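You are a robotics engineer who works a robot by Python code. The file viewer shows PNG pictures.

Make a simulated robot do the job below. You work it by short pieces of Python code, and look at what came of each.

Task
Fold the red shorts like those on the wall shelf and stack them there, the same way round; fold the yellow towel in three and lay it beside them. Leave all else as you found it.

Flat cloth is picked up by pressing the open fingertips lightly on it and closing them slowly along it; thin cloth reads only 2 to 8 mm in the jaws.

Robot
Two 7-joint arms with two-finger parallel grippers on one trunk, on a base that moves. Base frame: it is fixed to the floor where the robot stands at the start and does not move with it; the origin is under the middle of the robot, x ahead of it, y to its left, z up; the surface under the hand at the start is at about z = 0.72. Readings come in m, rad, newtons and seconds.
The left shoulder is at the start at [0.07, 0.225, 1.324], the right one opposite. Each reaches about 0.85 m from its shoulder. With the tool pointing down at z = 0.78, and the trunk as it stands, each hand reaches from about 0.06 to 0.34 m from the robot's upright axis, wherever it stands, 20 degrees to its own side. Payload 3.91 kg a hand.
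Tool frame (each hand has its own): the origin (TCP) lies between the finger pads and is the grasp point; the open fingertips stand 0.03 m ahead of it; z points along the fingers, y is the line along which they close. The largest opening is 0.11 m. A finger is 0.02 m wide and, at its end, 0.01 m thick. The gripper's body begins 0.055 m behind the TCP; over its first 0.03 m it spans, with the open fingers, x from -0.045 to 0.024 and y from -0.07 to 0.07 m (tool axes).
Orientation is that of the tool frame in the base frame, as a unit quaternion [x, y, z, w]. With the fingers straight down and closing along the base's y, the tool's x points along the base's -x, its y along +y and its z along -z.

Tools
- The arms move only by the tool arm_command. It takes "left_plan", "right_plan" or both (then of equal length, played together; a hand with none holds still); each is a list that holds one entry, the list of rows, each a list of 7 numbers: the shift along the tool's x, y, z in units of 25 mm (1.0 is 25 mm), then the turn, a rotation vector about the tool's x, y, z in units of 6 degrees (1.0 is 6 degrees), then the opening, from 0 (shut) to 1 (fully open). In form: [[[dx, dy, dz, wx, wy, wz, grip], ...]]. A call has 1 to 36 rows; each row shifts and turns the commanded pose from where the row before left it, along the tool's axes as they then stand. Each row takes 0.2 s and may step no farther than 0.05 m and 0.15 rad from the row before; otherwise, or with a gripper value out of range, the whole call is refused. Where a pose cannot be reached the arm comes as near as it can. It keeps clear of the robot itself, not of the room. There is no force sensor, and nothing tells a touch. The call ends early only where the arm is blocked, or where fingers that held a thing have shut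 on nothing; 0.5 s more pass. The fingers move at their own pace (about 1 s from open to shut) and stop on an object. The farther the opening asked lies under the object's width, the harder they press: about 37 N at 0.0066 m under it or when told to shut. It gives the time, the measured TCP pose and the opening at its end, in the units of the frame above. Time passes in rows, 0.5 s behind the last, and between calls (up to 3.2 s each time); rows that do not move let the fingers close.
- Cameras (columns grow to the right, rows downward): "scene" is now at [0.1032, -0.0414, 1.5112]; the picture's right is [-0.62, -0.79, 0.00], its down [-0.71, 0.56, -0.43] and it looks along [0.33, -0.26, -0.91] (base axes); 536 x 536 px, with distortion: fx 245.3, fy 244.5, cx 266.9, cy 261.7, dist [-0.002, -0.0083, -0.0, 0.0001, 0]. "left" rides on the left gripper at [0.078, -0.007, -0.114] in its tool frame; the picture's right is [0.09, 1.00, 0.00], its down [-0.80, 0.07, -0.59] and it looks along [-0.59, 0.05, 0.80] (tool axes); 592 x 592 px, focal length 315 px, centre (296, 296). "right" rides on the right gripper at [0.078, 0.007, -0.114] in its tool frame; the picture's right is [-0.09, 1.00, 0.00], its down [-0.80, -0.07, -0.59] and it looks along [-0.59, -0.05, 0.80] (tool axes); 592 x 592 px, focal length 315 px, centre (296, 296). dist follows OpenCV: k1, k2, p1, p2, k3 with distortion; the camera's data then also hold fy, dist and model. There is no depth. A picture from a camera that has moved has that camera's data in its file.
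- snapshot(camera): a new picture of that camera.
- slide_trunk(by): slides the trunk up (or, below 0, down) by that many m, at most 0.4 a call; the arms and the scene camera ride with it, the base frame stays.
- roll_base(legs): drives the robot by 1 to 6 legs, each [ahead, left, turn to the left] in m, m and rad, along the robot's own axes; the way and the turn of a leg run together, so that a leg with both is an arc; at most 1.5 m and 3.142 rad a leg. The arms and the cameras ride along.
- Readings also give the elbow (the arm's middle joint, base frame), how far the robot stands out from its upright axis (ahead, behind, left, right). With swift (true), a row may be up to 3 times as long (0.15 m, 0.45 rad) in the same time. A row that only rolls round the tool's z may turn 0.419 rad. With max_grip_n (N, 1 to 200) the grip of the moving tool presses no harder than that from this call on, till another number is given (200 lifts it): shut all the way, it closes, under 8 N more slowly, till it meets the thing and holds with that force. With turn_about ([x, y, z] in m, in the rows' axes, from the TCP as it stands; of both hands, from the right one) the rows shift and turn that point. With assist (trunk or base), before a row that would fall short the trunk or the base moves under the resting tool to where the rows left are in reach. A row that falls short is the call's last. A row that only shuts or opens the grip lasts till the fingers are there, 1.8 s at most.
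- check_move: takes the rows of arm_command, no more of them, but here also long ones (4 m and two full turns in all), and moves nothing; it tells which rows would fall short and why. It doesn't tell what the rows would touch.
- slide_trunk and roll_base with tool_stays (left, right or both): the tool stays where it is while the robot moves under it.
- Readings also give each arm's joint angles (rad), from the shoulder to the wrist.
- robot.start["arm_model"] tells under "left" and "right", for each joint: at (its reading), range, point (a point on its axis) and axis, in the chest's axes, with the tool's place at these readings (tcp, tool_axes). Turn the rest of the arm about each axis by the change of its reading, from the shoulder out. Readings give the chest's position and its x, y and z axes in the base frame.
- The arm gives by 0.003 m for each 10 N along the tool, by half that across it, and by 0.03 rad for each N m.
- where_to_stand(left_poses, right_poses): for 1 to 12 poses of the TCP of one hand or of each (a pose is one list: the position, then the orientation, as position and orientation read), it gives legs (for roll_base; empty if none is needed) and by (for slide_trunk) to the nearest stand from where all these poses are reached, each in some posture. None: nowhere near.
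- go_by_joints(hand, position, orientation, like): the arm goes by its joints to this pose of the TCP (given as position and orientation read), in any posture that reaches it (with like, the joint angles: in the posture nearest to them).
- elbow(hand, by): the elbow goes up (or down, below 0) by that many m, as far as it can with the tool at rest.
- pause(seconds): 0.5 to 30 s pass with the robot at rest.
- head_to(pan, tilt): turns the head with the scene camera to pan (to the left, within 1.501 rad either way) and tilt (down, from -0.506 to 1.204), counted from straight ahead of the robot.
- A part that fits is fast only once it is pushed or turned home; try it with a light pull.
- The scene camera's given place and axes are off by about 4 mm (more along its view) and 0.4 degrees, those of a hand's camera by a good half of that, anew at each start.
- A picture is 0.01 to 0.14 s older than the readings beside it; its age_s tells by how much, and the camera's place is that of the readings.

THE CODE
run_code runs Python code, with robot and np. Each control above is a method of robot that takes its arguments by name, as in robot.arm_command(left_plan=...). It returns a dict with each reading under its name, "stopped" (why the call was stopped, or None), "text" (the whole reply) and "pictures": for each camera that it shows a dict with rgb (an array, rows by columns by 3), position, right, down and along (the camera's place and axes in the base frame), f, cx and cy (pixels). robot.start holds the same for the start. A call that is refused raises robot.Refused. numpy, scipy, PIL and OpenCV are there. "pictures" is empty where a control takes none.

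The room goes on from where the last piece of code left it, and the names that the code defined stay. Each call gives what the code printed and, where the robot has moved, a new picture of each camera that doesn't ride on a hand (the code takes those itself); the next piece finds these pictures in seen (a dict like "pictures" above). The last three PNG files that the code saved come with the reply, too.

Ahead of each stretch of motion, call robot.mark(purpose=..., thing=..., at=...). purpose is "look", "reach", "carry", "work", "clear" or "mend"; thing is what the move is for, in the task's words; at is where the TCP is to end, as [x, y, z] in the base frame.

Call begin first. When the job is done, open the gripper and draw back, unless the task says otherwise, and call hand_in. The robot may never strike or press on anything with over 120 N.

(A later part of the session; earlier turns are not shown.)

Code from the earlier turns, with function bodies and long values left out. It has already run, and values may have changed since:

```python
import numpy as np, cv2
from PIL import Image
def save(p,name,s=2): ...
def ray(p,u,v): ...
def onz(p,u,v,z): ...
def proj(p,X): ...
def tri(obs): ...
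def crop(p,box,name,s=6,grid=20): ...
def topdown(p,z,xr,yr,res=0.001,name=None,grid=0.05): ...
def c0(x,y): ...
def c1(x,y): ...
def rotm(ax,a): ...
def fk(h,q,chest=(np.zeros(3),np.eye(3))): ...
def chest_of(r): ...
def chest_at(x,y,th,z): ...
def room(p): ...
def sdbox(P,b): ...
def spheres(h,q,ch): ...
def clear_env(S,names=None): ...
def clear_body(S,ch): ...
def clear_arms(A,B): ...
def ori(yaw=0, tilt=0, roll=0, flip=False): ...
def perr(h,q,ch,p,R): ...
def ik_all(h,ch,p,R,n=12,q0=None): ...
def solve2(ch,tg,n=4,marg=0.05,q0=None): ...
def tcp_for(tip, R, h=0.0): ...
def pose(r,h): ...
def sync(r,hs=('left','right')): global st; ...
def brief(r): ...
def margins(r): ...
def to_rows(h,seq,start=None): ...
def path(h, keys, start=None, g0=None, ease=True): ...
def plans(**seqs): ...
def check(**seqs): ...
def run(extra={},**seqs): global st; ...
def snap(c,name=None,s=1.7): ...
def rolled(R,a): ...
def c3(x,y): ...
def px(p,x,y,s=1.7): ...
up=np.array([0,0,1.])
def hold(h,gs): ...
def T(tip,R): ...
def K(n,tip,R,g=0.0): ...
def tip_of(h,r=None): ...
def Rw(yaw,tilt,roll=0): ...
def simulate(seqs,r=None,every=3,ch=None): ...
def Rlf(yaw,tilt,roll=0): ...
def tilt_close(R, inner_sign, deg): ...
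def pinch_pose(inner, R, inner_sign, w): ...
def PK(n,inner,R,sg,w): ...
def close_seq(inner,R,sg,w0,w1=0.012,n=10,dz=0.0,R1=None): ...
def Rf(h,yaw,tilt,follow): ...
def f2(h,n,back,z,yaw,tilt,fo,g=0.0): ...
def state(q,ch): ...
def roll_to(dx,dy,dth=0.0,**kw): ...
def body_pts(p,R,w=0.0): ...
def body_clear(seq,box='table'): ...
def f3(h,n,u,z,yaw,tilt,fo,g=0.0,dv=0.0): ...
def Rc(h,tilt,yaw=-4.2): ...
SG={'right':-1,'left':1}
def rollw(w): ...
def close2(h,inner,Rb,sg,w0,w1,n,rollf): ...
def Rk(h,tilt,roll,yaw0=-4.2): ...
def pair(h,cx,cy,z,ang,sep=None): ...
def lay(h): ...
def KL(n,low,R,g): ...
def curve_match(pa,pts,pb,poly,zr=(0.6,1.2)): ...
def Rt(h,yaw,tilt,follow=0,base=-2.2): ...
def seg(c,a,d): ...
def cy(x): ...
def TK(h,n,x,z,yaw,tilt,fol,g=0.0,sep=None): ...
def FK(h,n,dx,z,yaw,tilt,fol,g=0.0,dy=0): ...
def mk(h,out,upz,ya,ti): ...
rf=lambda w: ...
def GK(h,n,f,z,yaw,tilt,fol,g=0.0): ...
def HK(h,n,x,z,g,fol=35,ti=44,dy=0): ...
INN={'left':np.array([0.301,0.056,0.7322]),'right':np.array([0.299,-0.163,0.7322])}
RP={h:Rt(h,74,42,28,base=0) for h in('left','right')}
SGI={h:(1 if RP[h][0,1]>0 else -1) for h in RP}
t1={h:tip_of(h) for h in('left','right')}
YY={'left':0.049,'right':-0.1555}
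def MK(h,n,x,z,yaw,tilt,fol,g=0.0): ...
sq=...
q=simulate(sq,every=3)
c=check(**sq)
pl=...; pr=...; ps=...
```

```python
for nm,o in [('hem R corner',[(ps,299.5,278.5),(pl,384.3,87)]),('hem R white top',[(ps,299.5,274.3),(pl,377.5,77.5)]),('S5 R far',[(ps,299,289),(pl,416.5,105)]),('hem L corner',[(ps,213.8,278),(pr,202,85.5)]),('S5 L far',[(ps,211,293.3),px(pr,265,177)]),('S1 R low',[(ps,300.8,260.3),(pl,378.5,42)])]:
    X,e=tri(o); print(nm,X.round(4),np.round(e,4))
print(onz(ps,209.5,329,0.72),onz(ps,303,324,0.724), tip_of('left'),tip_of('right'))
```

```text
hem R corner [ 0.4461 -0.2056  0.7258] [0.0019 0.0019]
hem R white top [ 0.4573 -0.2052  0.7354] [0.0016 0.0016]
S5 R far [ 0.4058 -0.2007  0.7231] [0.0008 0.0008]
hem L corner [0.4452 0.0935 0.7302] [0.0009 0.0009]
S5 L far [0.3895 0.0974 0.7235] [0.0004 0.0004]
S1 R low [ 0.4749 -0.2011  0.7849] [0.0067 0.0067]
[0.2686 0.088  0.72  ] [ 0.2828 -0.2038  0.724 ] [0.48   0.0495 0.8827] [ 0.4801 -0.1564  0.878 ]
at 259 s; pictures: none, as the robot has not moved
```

```python
sq={h:path(h,[MK(h,4,0.525,0.890,74,47,-2),MK(h,8,0.575,0.884,70,51,-4)]) for h in('left','right')}
for h in sq: sq[h]+=path(h,[MK(h,6,0.515,0.896,74,47,0)],start=sq[h][-1][:2])
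q=simulate(sq,every=2); print(body_clear(sq['left'],'shelf'),body_clear(sq['right'],'shelf'))
c=check(**sq)
```

```text
2 l e0.000 {} r e0.000 {} arms 0.249
4 l e0.000 {} r e0.000 {} arms 0.260
6 l e0.000 {} r e0.000 {'shelf': 0.062} arms 0.273
8 l e0.000 {'shelf': 0.063} r e0.000 {'shelf': 0.05} arms 0.277
10 l e0.000 {} r e0.000 {'shelf': 0.061} arms 0.275
12 l e0.000 {} r e0.000 {} arms 0.265
14 l e0.000 {} r e0.000 {} arms 0.258
[0.121, 0.112, 0.101, 0.088, 0.078, 0.068, 0.061, 0.057, 0.06, 0.067, 0.075, 0.083, 0.09, 0.096] [0.108, 0.099, 0.087, 0.074, 0.062, 0.052, 0.046, 0.043, 0.046, 0.051, 0.06, 0.069, 0.077, 0.082]
every row is in reach
at 259 s; pictures: scene
```

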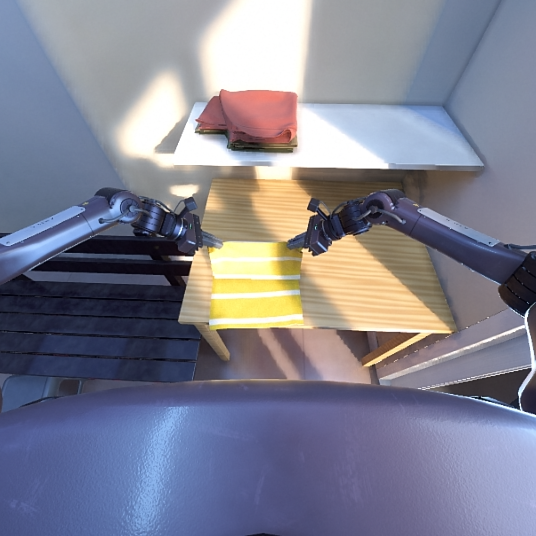

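```python
robot.mark(purpose='mend',thing='yellow towel',at=[float(v) for v in sq['right'][-1][0]])
r=run(**sq)
ps=snap('scene'); pl=snap('left','l.png'); pr=snap('right','r.png')
topdown(ps,0.726,(0.18,0.7),(-0.32,0.24),0.0007,'td.png');
```

```text
t 262.3 stopped None base [-0.0933, -0.0918, 0.001] chest z 1.2804 out [0.65, 0.26, 0.49, 0.47]
  left [0.51   0.0705 0.9167] z [ 0.2  -0.7  -0.68] y [-0.96 -0.28  0.01] w 0.0043 q [ 1.14  0.8  -1.44  1.24 -0.78  0.42 -2.4 ] el [0.183, 0.335, 1.19] err [1.  0.4 0.2]
  right [ 0.5088 -0.1786  0.9161] z [ 0.21  0.71 -0.68] y [ 0.96 -0.28 -0.  ] w 0.0041 q [ 1.08  0.68 -1.34  1.27 -0.79  0.26 -2.37] el [0.196, -0.488, 1.168] err [-0.2 -2.  -0.4]
at 263 s; pictures: scene, l.png, r.png, td.png
```

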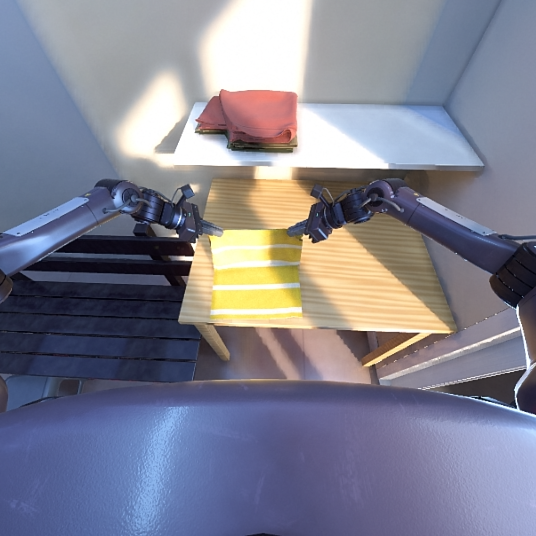

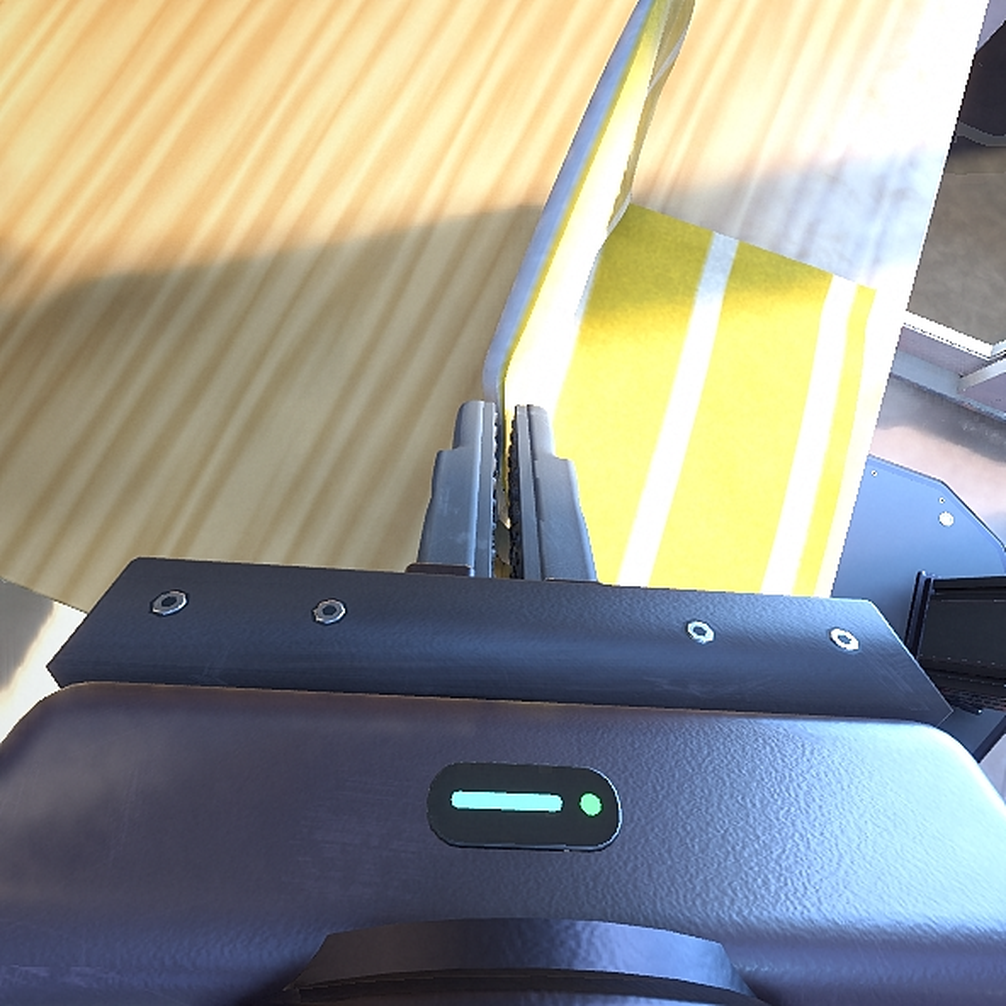

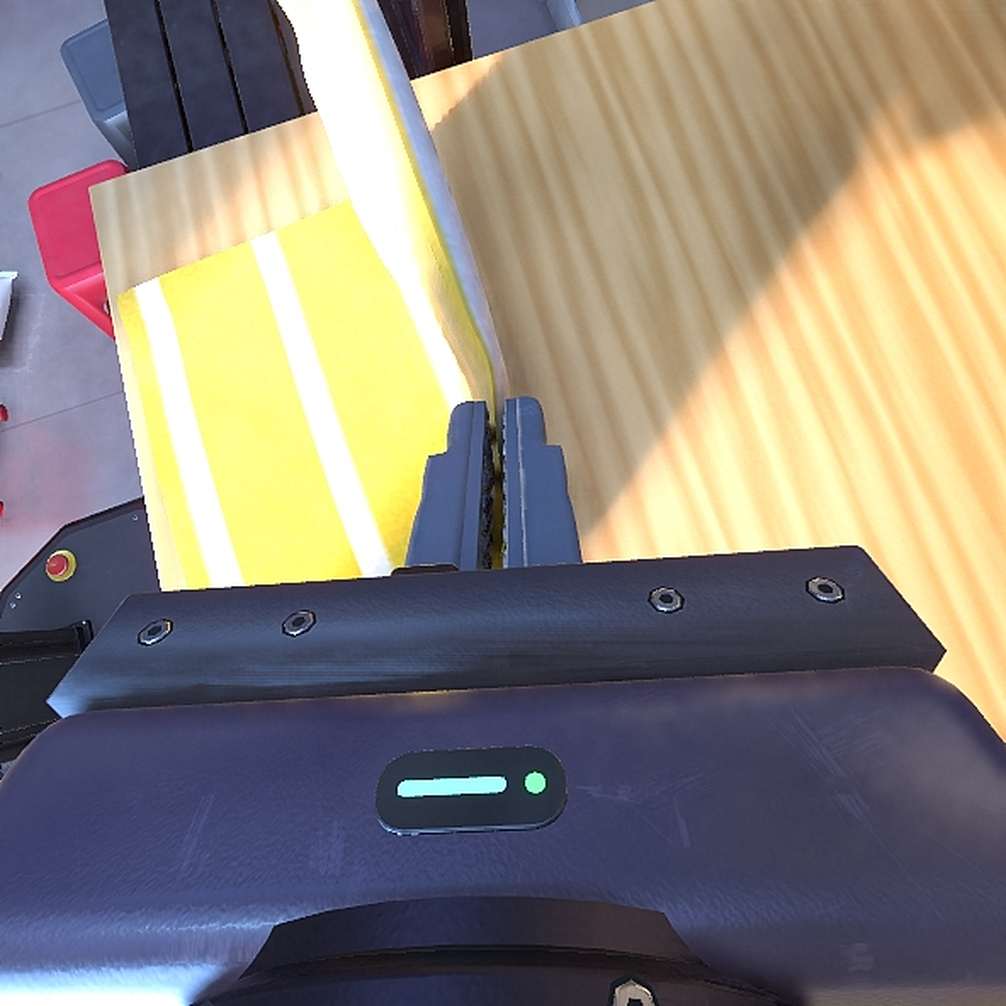

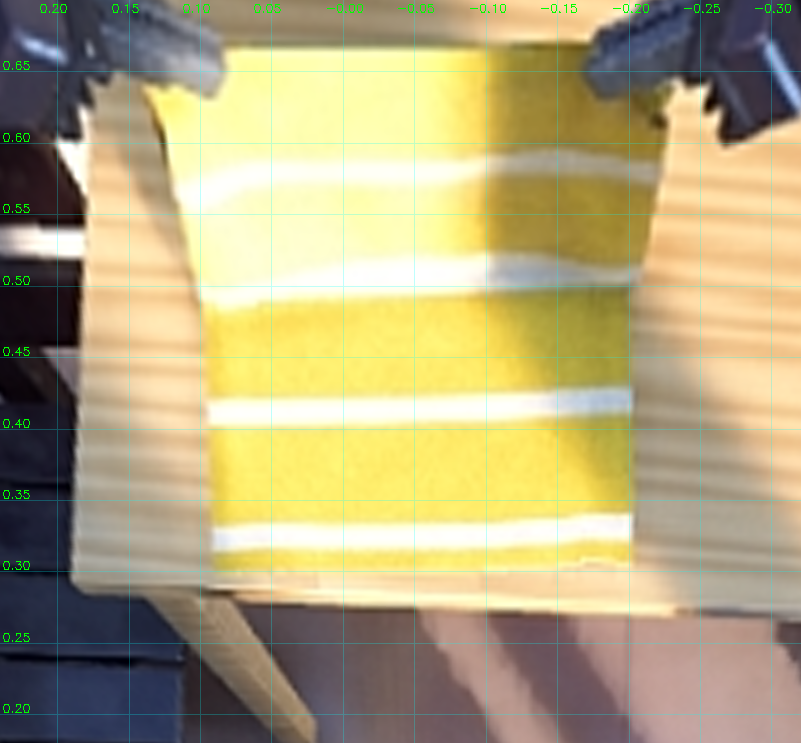

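```python
YY={'left':0.0485,'right':-0.1565}
sq={}
for h in('left','right'):
    o=0.0 if h=='right' else -0.005
    sq[h]=path(h,[MK(h,3,0.496+o,0.881,74,46,3),MK(h,6,0.472+o,0.860,74,45,8),MK(h,10,0.434+o,0.824,73,44,15),MK(h,14,0.394+o,0.786,73,43,22),MK(h,17,0.362+o,0.761,72,42,26),MK(h,21,0.327+o,0.747,72,42,28)])
q=simulate(sq,every=7); print(q); print(body_clear(sq['left'])[-4:])
c=check(**sq)
if 'every row is in reach' in c['text']:
    robot.mark(purpose='mend',thing='yellow towel',at=[float(v) for v in sq['right'][-1][0]])
    r=run(**sq)
    ps=snap('scene'); pl=snap('left','l.png'); pr=snap('right','r.png')
    topdown(ps,0.731,(0.18,0.6),(-0.32,0.24),0.0007,'td.png');
```

```text
7 l e0.000 {} r e0.000 {} arms 0.242
14 l e0.000 {} r e0.000 {} arms 0.221
21 l e0.000 {'table': 0.064} r e0.000 {'table': 0.058} arms 0.217
{'left': array([ 0.7936,  1.0195, -1.6547,  1.6528, -0.3145,  0.1124, -2.9237]), 'right': array([ 0.7467,  0.8705, -1.5807,  1.6427, -0.3492, -0.0209, -2.8948])}
[0.023, 0.021, 0.019, 0.018]
every row is in reach
t 267.8 stopped None base [-0.0933, -0.0918, 0.001] chest z 1.2804 out [0.46, 0.26, 0.54, 0.51]
  left [0.3152 0.0682 0.7704] z [ 0.21 -0.64 -0.74] y [-0.95  0.05 -0.31] w 0.0043 q [ 0.78  1.03 -1.64  1.66 -0.32  0.12 -2.92] el [0.098, 0.382, 1.158] err [-0.6  0.6  1.1]
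  right [ 0.3211 -0.1759  0.7699] z [ 0.21  0.64 -0.74] y [0.95 0.05 0.31] w 0.0041 q [ 0.74  0.87 -1.58  1.65 -0.34 -0.03 -2.89] el [0.118, -0.533, 1.127] err [ 0.3 -0.3  0.6]
at 268 s; pictures: scene, l.png, r.png, td.png
```

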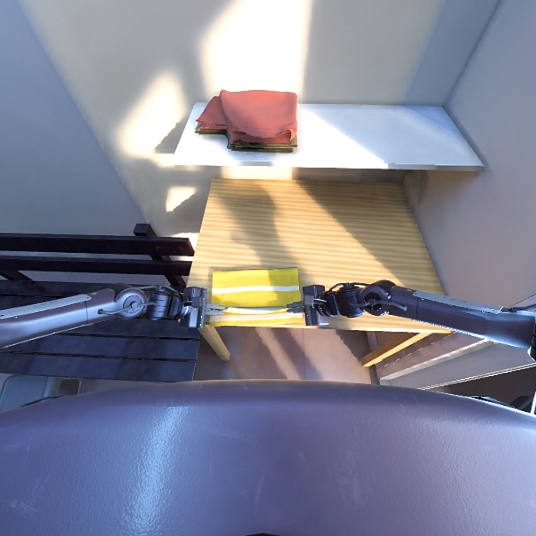

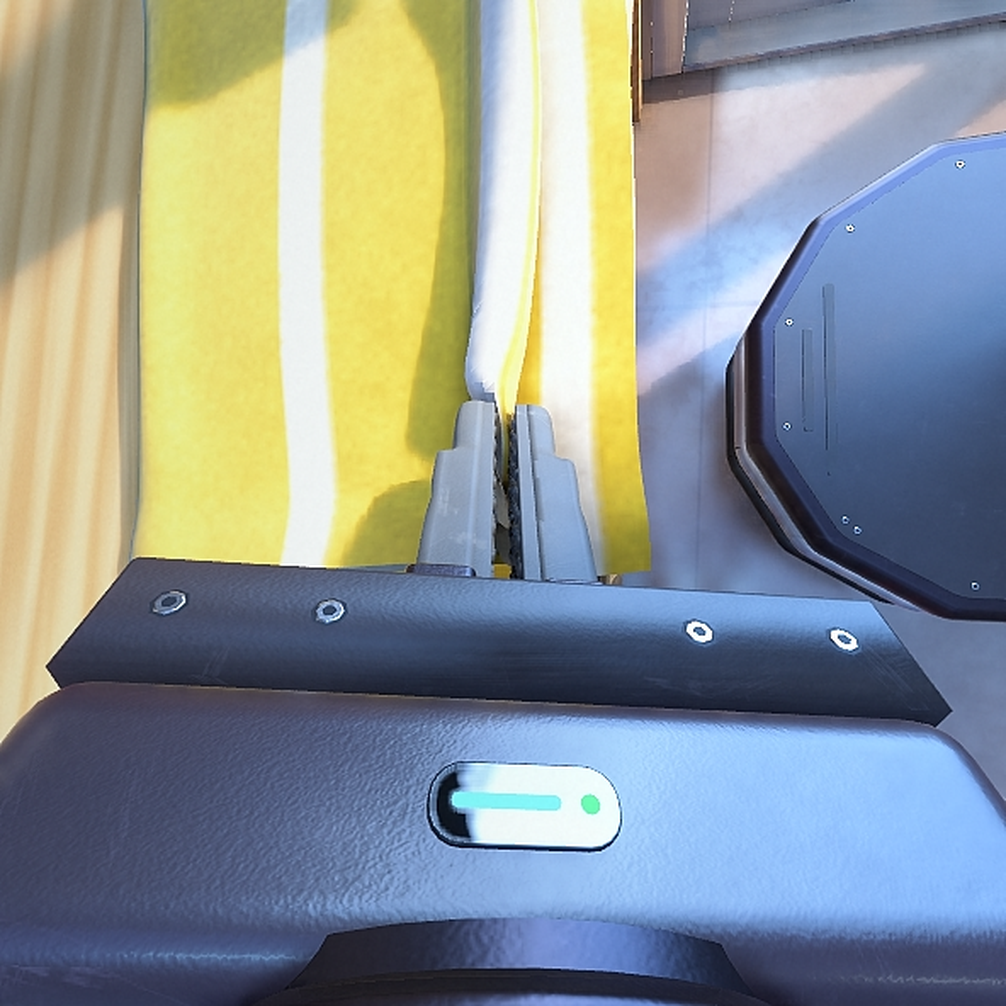

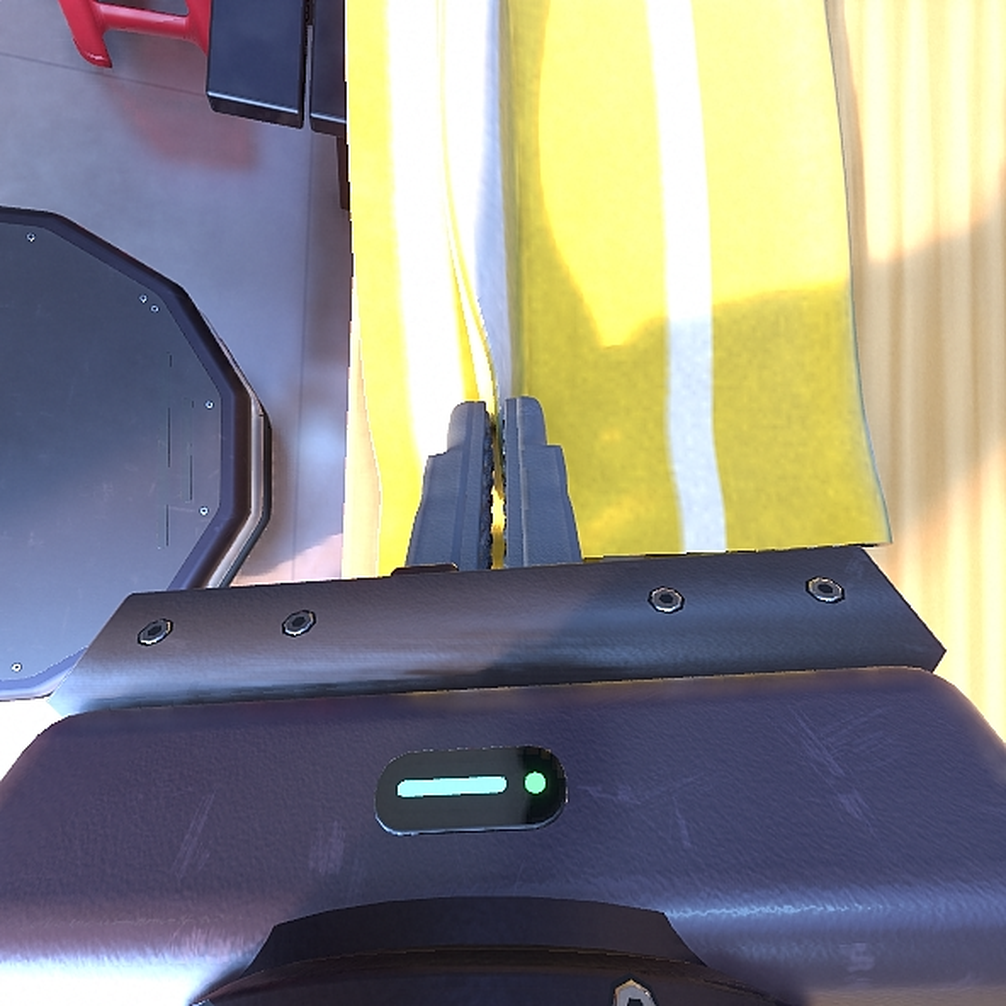

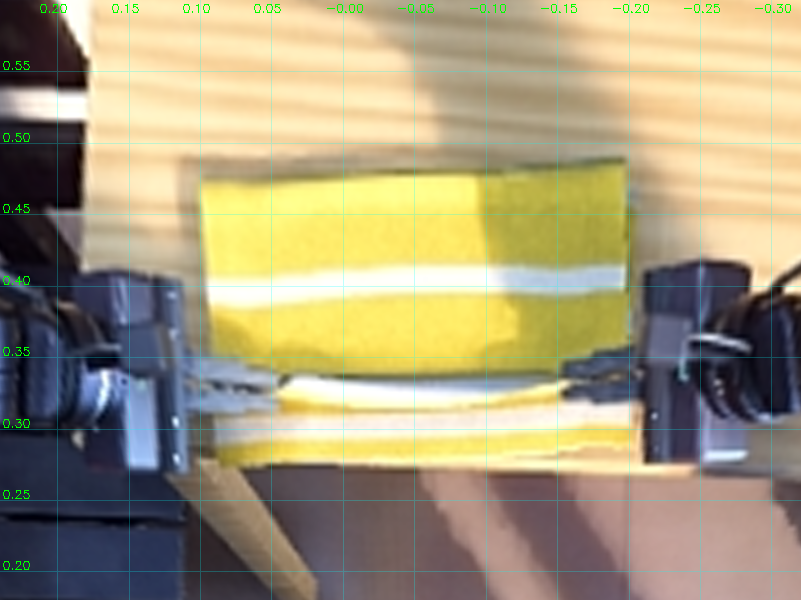

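```python
crop(ps,(280,260,320,330),'c.png',14)
a=topdown(pl,0.73,(0.24,0.54),(-0.05,0.15),0.0005,None,0.02); b=topdown(pr,0.73,(0.24,0.54),(-0.25,-0.05),0.0005,None,0.02)
Image.fromarray(np.hstack([a,b])).save('td.png')
crop(pr,(330,280,550,345),'c2.png',5)
print(tip_of('left'),tip_of('right'))
```

```text
[0.3214 0.0491 0.7481] [ 0.3274 -0.1567  0.7477]
at 268 s; pictures: c.png, td.png, c2.png
```

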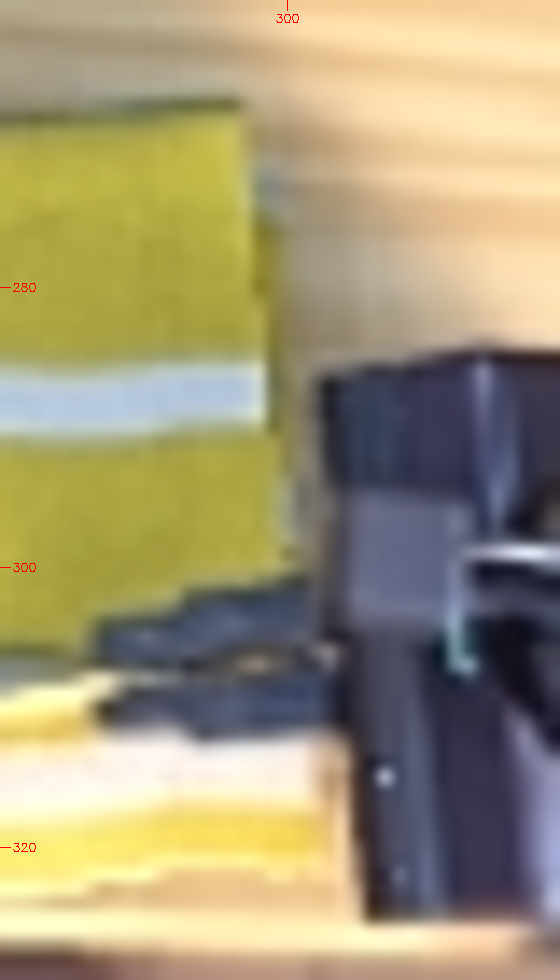

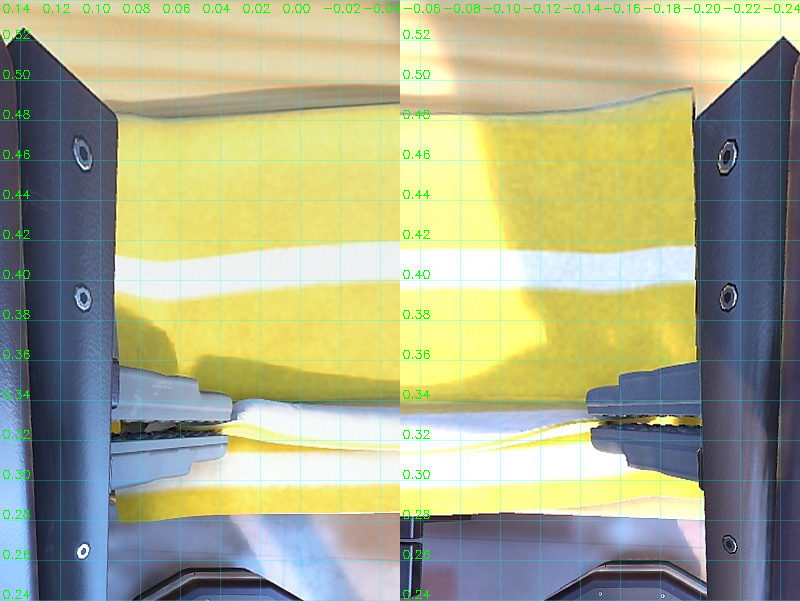

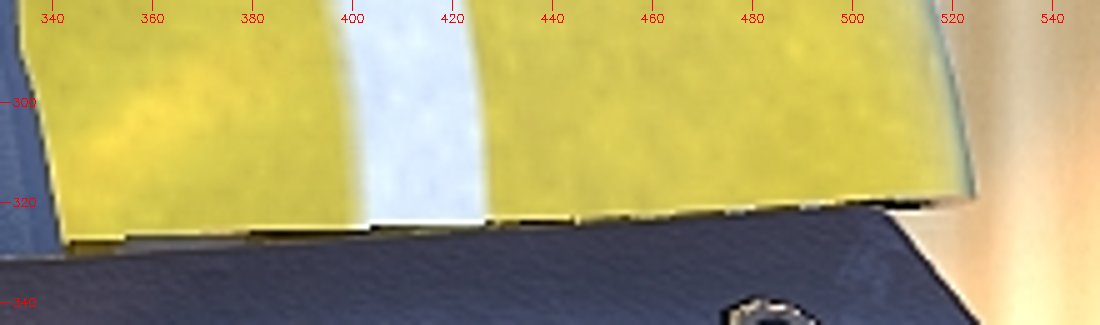

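```python
XE={'left':0.300,'right':0.311}
INN={'left':np.array([0.442,0.067,0.7275]),'right':np.array([0.456,-0.168,0.7275])}
def Rs(h,tilt,roll=0,yaw=0): return tilt_close(ori(yaw,tilt,0,True),SG[h],roll)
sq1={};sq2={}
for h in('left','right'):
    x=XE[h]; s=1 if h=='left' else -1
    sq1[h]=path(h,[MK(h,4,x,0.744,72,42,28),MK(h,5,x-0.001,0.744,72,42,28,0.3),MK(h,9,x-0.016,0.744,72,42,28,0.34),MK(h,11,x-0.026,0.747,72,42,27,0.36)],ease=False)
    k=[K(4,[x-0.022,YY[h]+s*0.004,0.785],Rt(h,68,40,20,base=0),0.42),
       K(10,[x+0.06,YY[h]+s*0.03,0.81],Rt(h,35,42,8,base=0),0.55),
       PK(18,INN[h]+np.array([-0.004,0,0.04]),Rs(h,47,4,1.5),SG[h],0.066)]
    sq2[h]=path(h,k,start=sq1[h][-1][:2],g0=0.36)
sq={h:sq1[h]+sq2[h] for h in sq1}
q=simulate(sq,every=3); print(q); print(body_clear(sq['left']))
c=check(**sq)
```

```text
3 l e0.000 {} r e0.000 {'table': 0.059} arms 0.217
6 l e0.000 {} r e0.000 {'table': 0.061} arms 0.217
9 l e0.000 {} r e0.000 {'table': 0.066} arms 0.217
12 l e0.000 {} r e0.000 {} arms 0.215
15 l e0.000 {} r e0.000 {'rwall': 0.064} arms 0.211
18 l e0.000 {} r e0.000 {'rwall': 0.057} arms 0.223
21 l e0.000 {} r e0.000 {'rwall': 0.069} arms 0.222
24 l e0.000 {} r e0.000 {} arms 0.188
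27 l e0.000 {} r e0.000 {} arms 0.163
29 l e0.000 {} r e0.000 {} arms 0.150
{'left': array([ 0.5525,  0.8615, -1.4228,  1.6823,  0.2134, -0.7623, -1.7532]), 'right': array([ 0.5162,  0.6578, -1.3391,  1.5914,  0.212 , -0.8109, -1.8866])}
[0.017, 0.016, 0.015, 0.015, 0.019, 0.021, 0.025, 0.027, 0.027, 0.028, 0.03, 0.037, 0.045, 0.052, 0.06, 0.066, 0.071, 0.071, 0.073, 0.078, 0.08, 0.079, 0.077, 0.074, 0.069, 0.063, 0.056, 0.049, 0.042]
!! step left 0.021583356639733695 0.16724401207070821
!! step right 0.02160453493078125 0.16724401207070821
every row is in reach
at 268 s; pictures: scene
```

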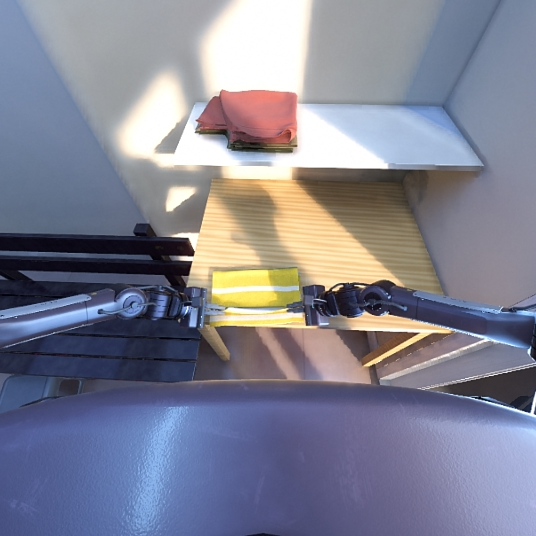

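```python
for h in('left','right'):
    x=XE[h]; s=1 if h=='left' else -1
    k=[K(4,[x-0.022,YY[h]+s*0.004,0.785],Rt(h,66,40,19,base=0),0.42),
       K(12,[x+0.06,YY[h]+s*0.03,0.81],Rt(h,33,42,8,base=0),0.55),
       PK(20,INN[h]+np.array([-0.004,0,0.04]),Rs(h,47,4,1.5),SG[h],0.066)]
    sq2[h]=path(h,k,start=sq1[h][-1][:2],g0=0.36)
c=check(**{h:sq1[h]+sq2[h] for h in sq1})
if 'every row is in reach' in c['text']:
    robot.mark(purpose='work',thing='yellow towel',at=[float(v) for v in sq1['right'][-1][0]])
    r=run(**sq1)
    if not r['stopped']:
        robot.mark(purpose='reach',thing='yellow towel',at=[float(v) for v in sq2['right'][-1][0]])
        r=run(**sq2)
    ps=snap('scene'); pl=snap('left','l.png'); pr=snap('right','r.png')
    topdown(ps,0.731,(0.18,0.6),(-0.32,0.24),0.0007,'td.png');
```

```text
every row is in reach
t 271.0 stopped None base [-0.0933, -0.0918, 0.001] chest z 1.2801 out [0.42, 0.26, 0.56, 0.52]
  left [0.2677 0.0679 0.7708] z [ 0.2  -0.64 -0.74] y [-0.95  0.04 -0.3 ] w 0.0405 q [ 0.76  1.11 -1.71  1.79 -0.23  0.06 -2.93] el [0.08, 0.394, 1.168] err [-0.1  0.3  1.5]
  right [ 0.2789 -0.1759  0.7701] z [ 0.21  0.63 -0.74] y [0.95 0.04 0.3 ] w 0.04 q [ 0.68  0.94 -1.6   1.77 -0.28 -0.1  -2.91] el [0.099, -0.546, 1.13] err [ 0.1 -0.3  0.8]
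t 275.4 stopped None base [-0.0933, -0.0918, 0.001] chest z 1.28 out [0.56, 0.26, 0.52, 0.47]
  left [0.4216 0.1023 0.7933] z [ 0.73 -0.03 -0.69] y [ 0.03 -1.    0.07] w 0.0645 q [ 0.59  0.88 -1.47  1.7   0.21 -0.77 -1.72] el [0.095, 0.353, 1.11] err [-0.4  0.9  0.4]
  right [ 0.4371 -0.2048  0.7932] z [ 0.73  0.06 -0.68] y [ 0.02 -1.   -0.07] w 0.0651 q [ 0.5   0.66 -1.33  1.61  0.22 -0.82 -1.9 ] el [0.101, -0.485, 1.065] err [-0.7 -1.6  0.3]
at 275 s; pictures: scene, l.png, r.png, td.png
```

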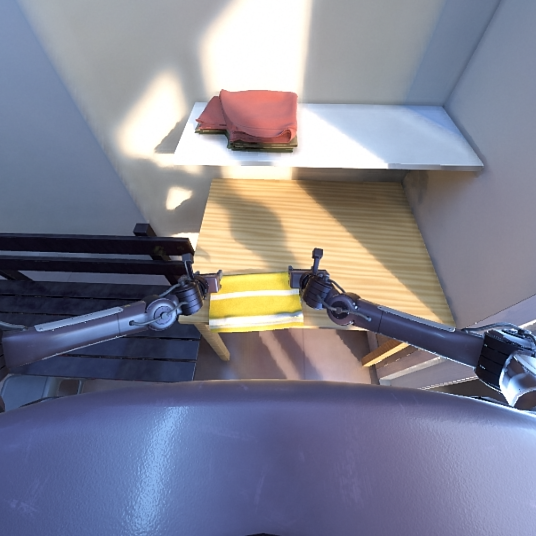

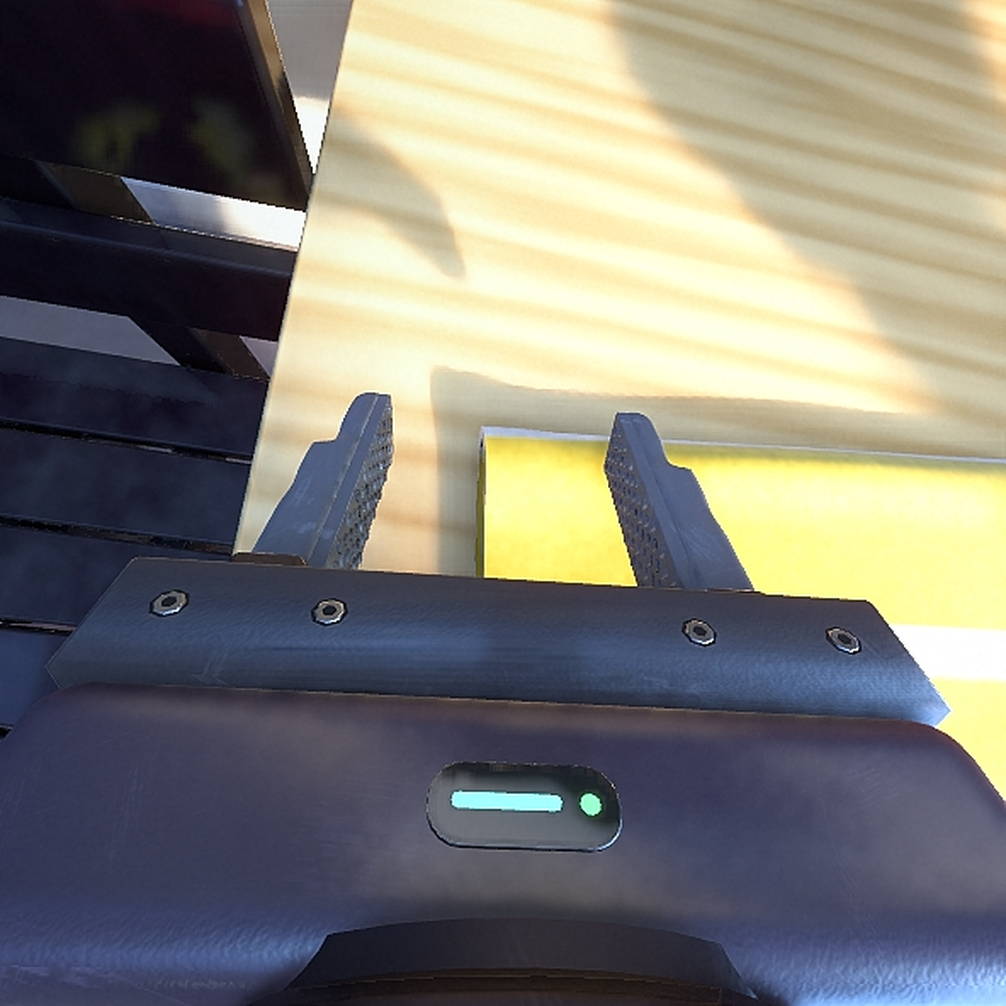

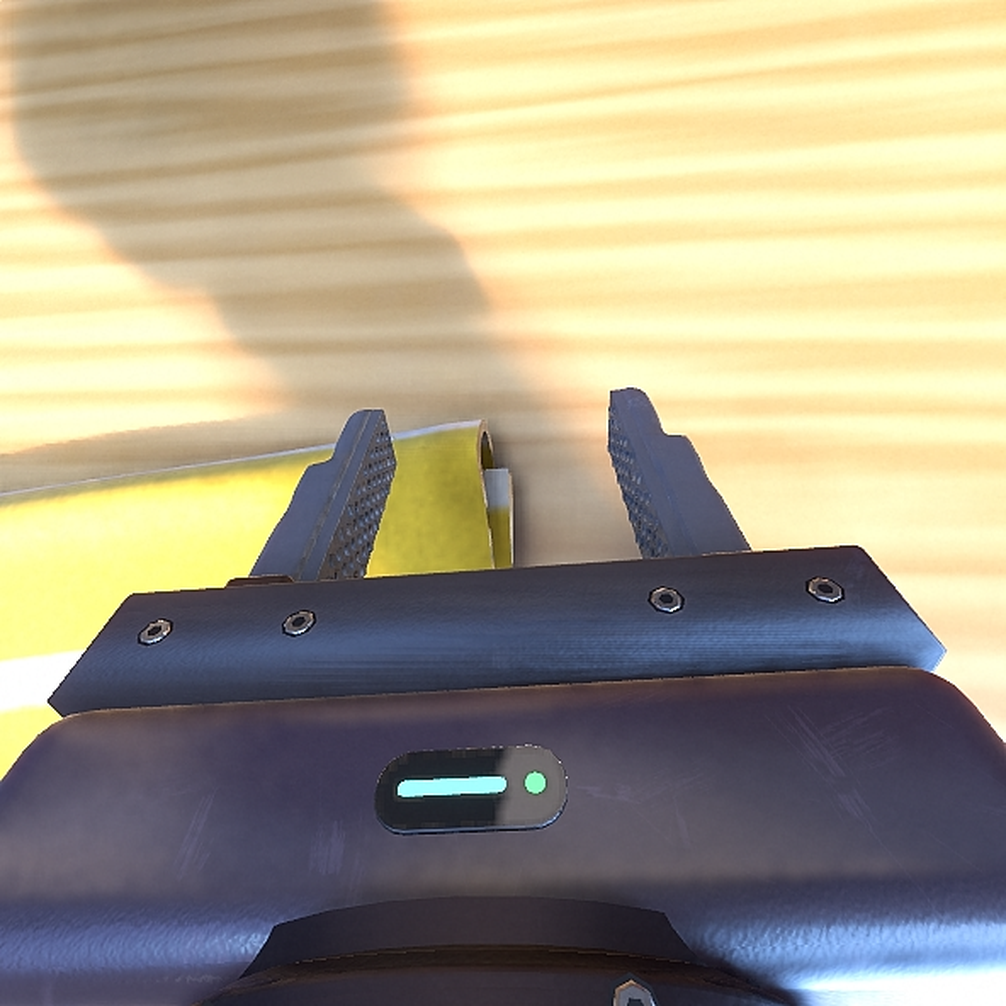

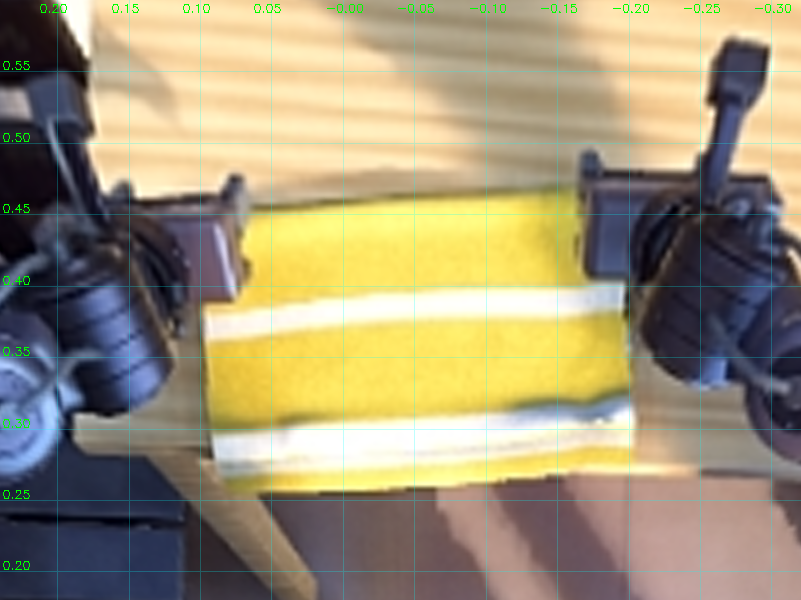

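```python
crop(ps,(195,265,320,340),'c.png',8)
a=topdown(pl,0.728,(0.36,0.54),(-0.03,0.17),0.0005,None,0.02); b=topdown(pr,0.728,(0.36,0.54),(-0.27,-0.07),0.0005,None,0.02)
Image.fromarray(np.hstack([a,b])).save('td.png')
crop(pr,(250,235,330,340),'c2.png',8)
```

```text
at 275 s; pictures: c.png, td.png, c2.png
```

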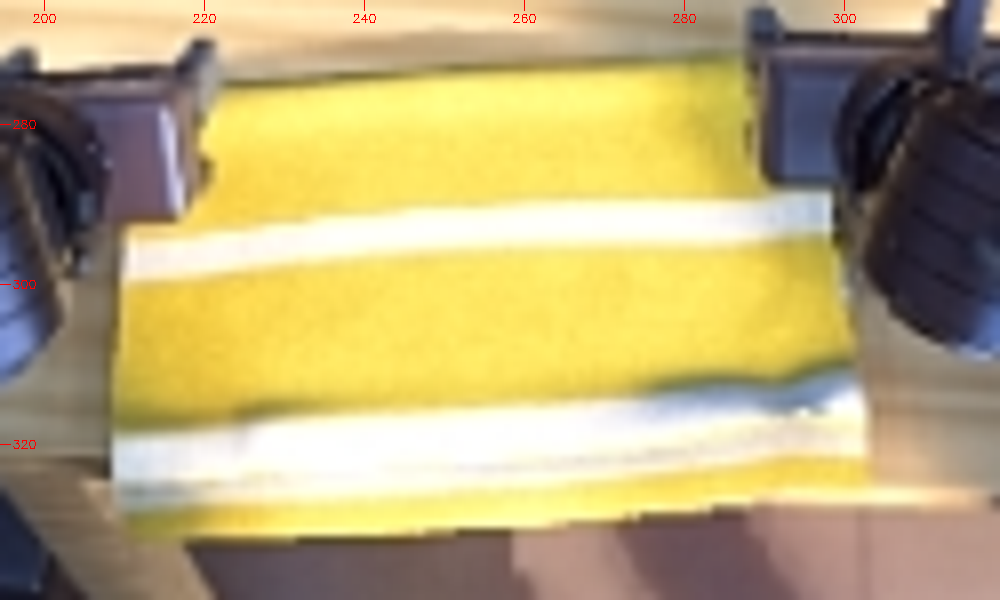

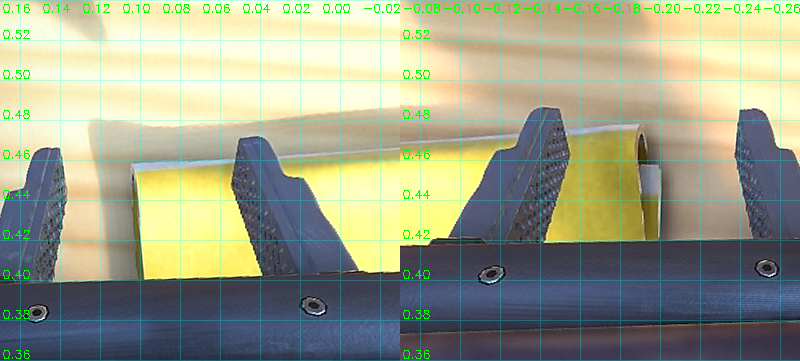

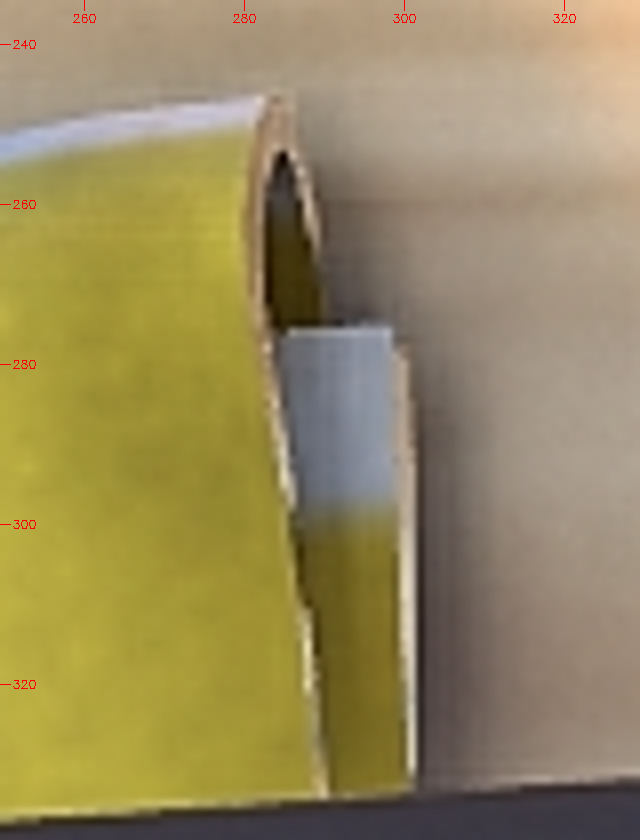

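```python
INN={'left':np.array([0.430,0.071,0.7272]),'right':np.array([0.447,-0.165,0.7272])}
RB={h:ori(3.5,47,0,True) for h in INN}
rf=lambda w: min(12.0,np.degrees(np.arctan(0.0075/max(w,0.01))))
sq={}
for h in('left','right'):
    cs=close2(h,INN[h],RB[h],SG[h],0.060,0.016,8,rf)
    p,R,_=cs[0]
    sq[h]=path(h,[(4,p+up*0.012,R,0.06/0.11),(7,p,R,0.06/0.11)])+cs
simulate(sq,every=6); print(body_clear(sq['left']))
c=check(**sq)
if 'every row is in reach' in c['text']:
    robot.mark(purpose='reach',thing='yellow towel',at=[float(v) for v in sq['right'][-1][0]])
    r=run(**sq)
    ps=snap('scene'); pl=snap('left','l.png'); pr=snap('right','r.png')
    topdown(ps,0.731,(0.18,0.6),(-0.32,0.24),0.0007,'td.png');
```

```text
6 l e0.000 {'table': 0.042} r e0.000 {'table': 0.042} arms 0.154
12 l e0.000 {'table': 0.036} r e0.000 {'table': 0.036} arms 0.144
17 l e0.000 {'table': 0.037} r e0.000 {'table': 0.037} arms 0.125
[0.035, 0.027, 0.018, 0.01, 0.004, 0.001, -0.001, -0.001, -0.001, -0.001, -0.001, -0.002, -0.001, 0.0, 0.001, 0.003, 0.003]
every row is in reach
t 279.6 stopped None base [-0.0933, -0.0918, 0.001] chest z 1.28 out [0.55, 0.26, 0.5, 0.45]
  left [0.4145 0.0853 0.7561] z [ 0.74 -0.1  -0.67] y [ 0.06 -0.98  0.21] w 0.0073 q [ 0.52  0.8  -1.48  1.57  0.3  -0.64 -1.65] el [0.092, 0.335, 1.087] err [0.4 1.6 3.4]
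  right [ 0.4324 -0.1811  0.7544] z [ 0.72  0.19 -0.66] y [ 0.06 -0.98 -0.21] w 0.0067 q [ 0.46  0.59 -1.34  1.46  0.23 -0.61 -1.83] el [0.098, -0.467, 1.05] err [-0.3 -1.6  1.7]
at 280 s; pictures: scene, l.png, r.png, td.png
```

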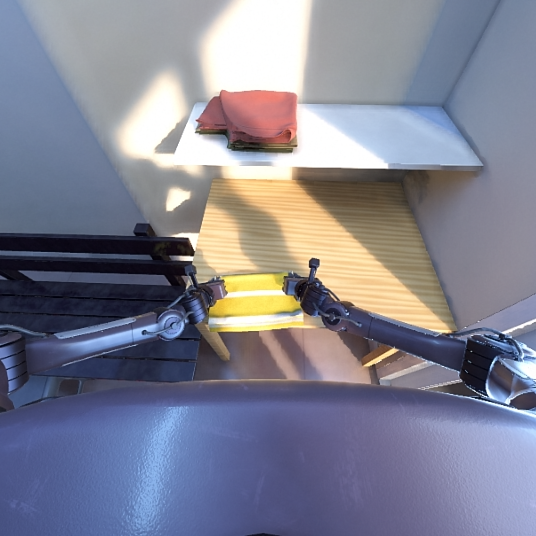

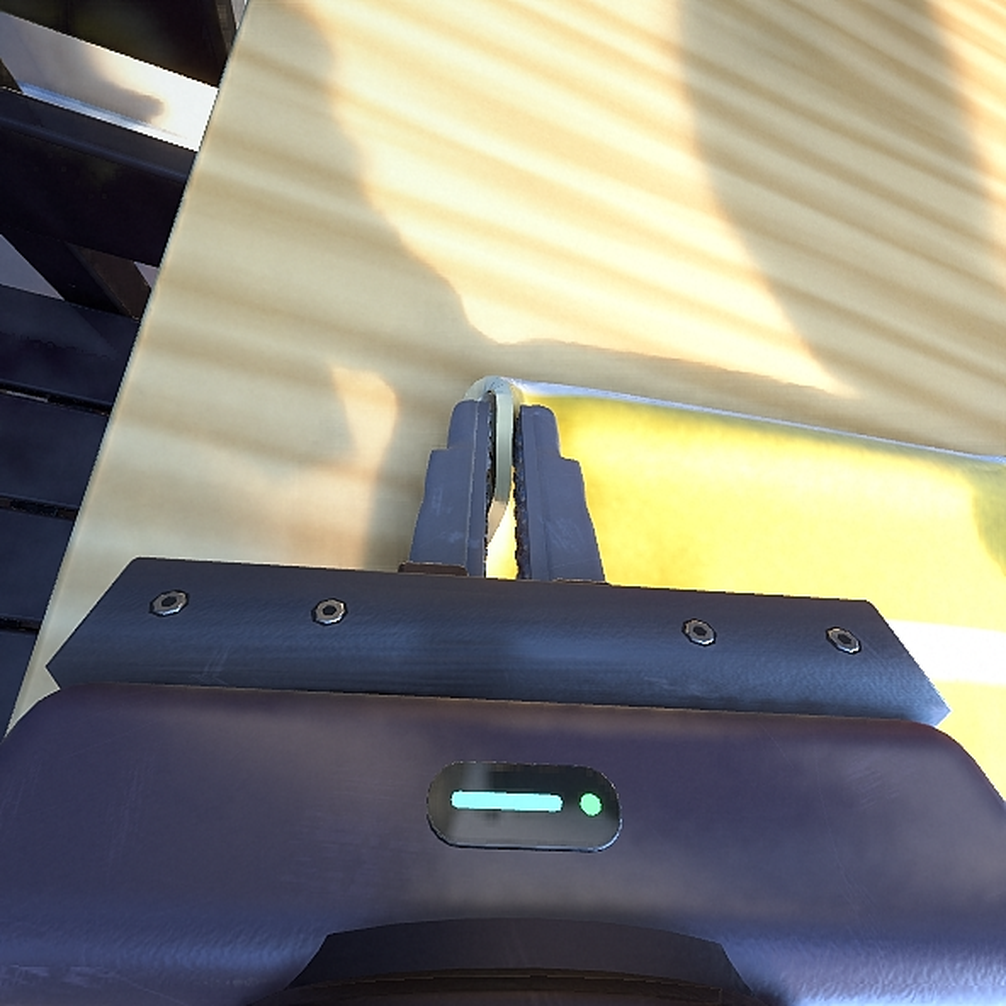

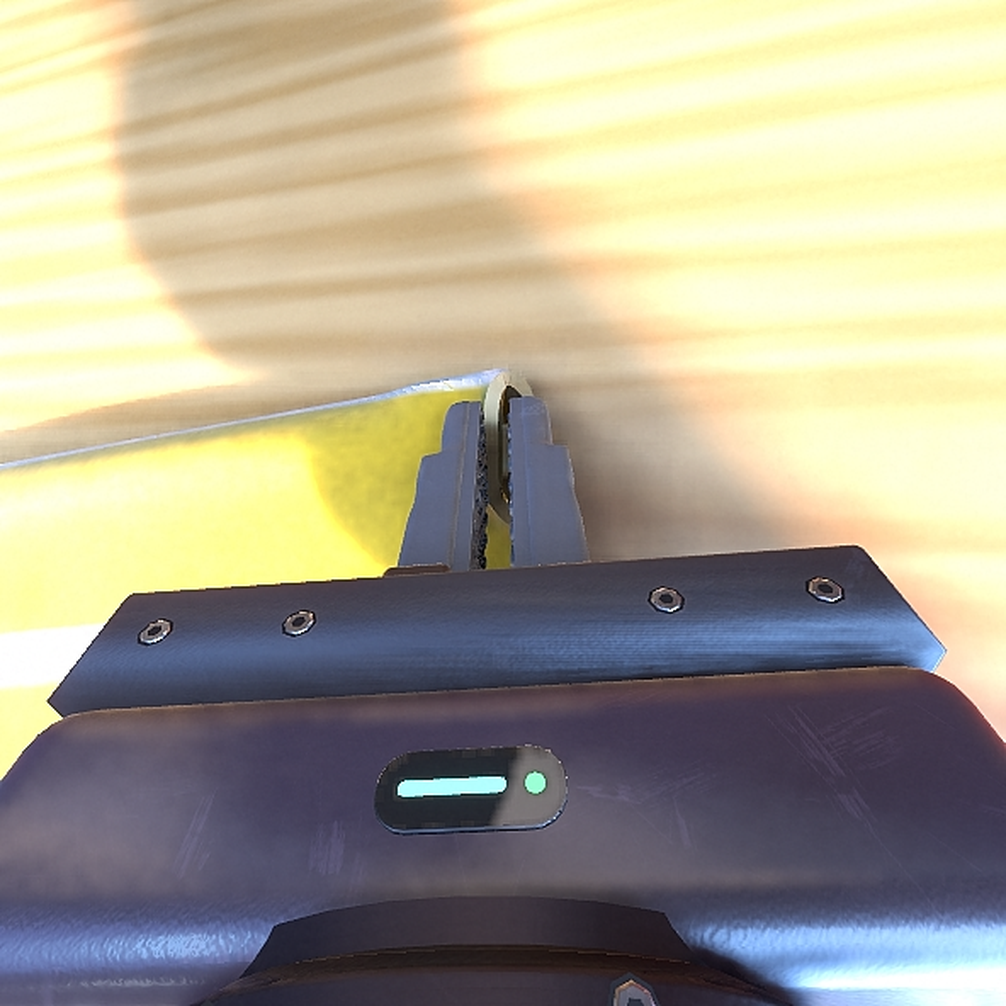

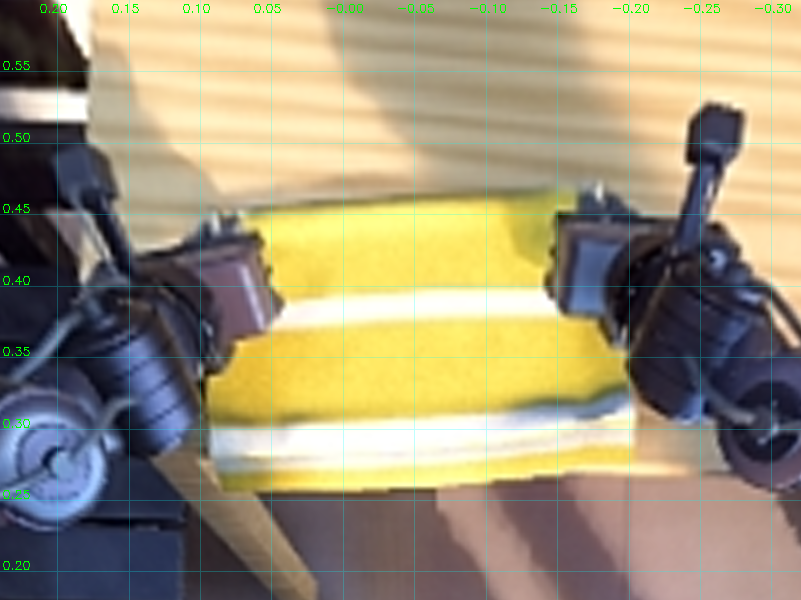

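```python
topdown(ps,1.047,(0.58,1.05),(-0.78,0.25),0.001,'td.png')
topdown(ps,1.11,(0.58,1.05),(-0.78,0.25),0.001,'td2.png')
print(tip_of('left'),tip_of('right'))
crop(pl,(260,205,335,330),'c.png',7)
```

```text
[0.4367 0.0824 0.7361] [ 0.4541 -0.1755  0.7345]
at 280 s; pictures: td.png, td2.png, c.png
```

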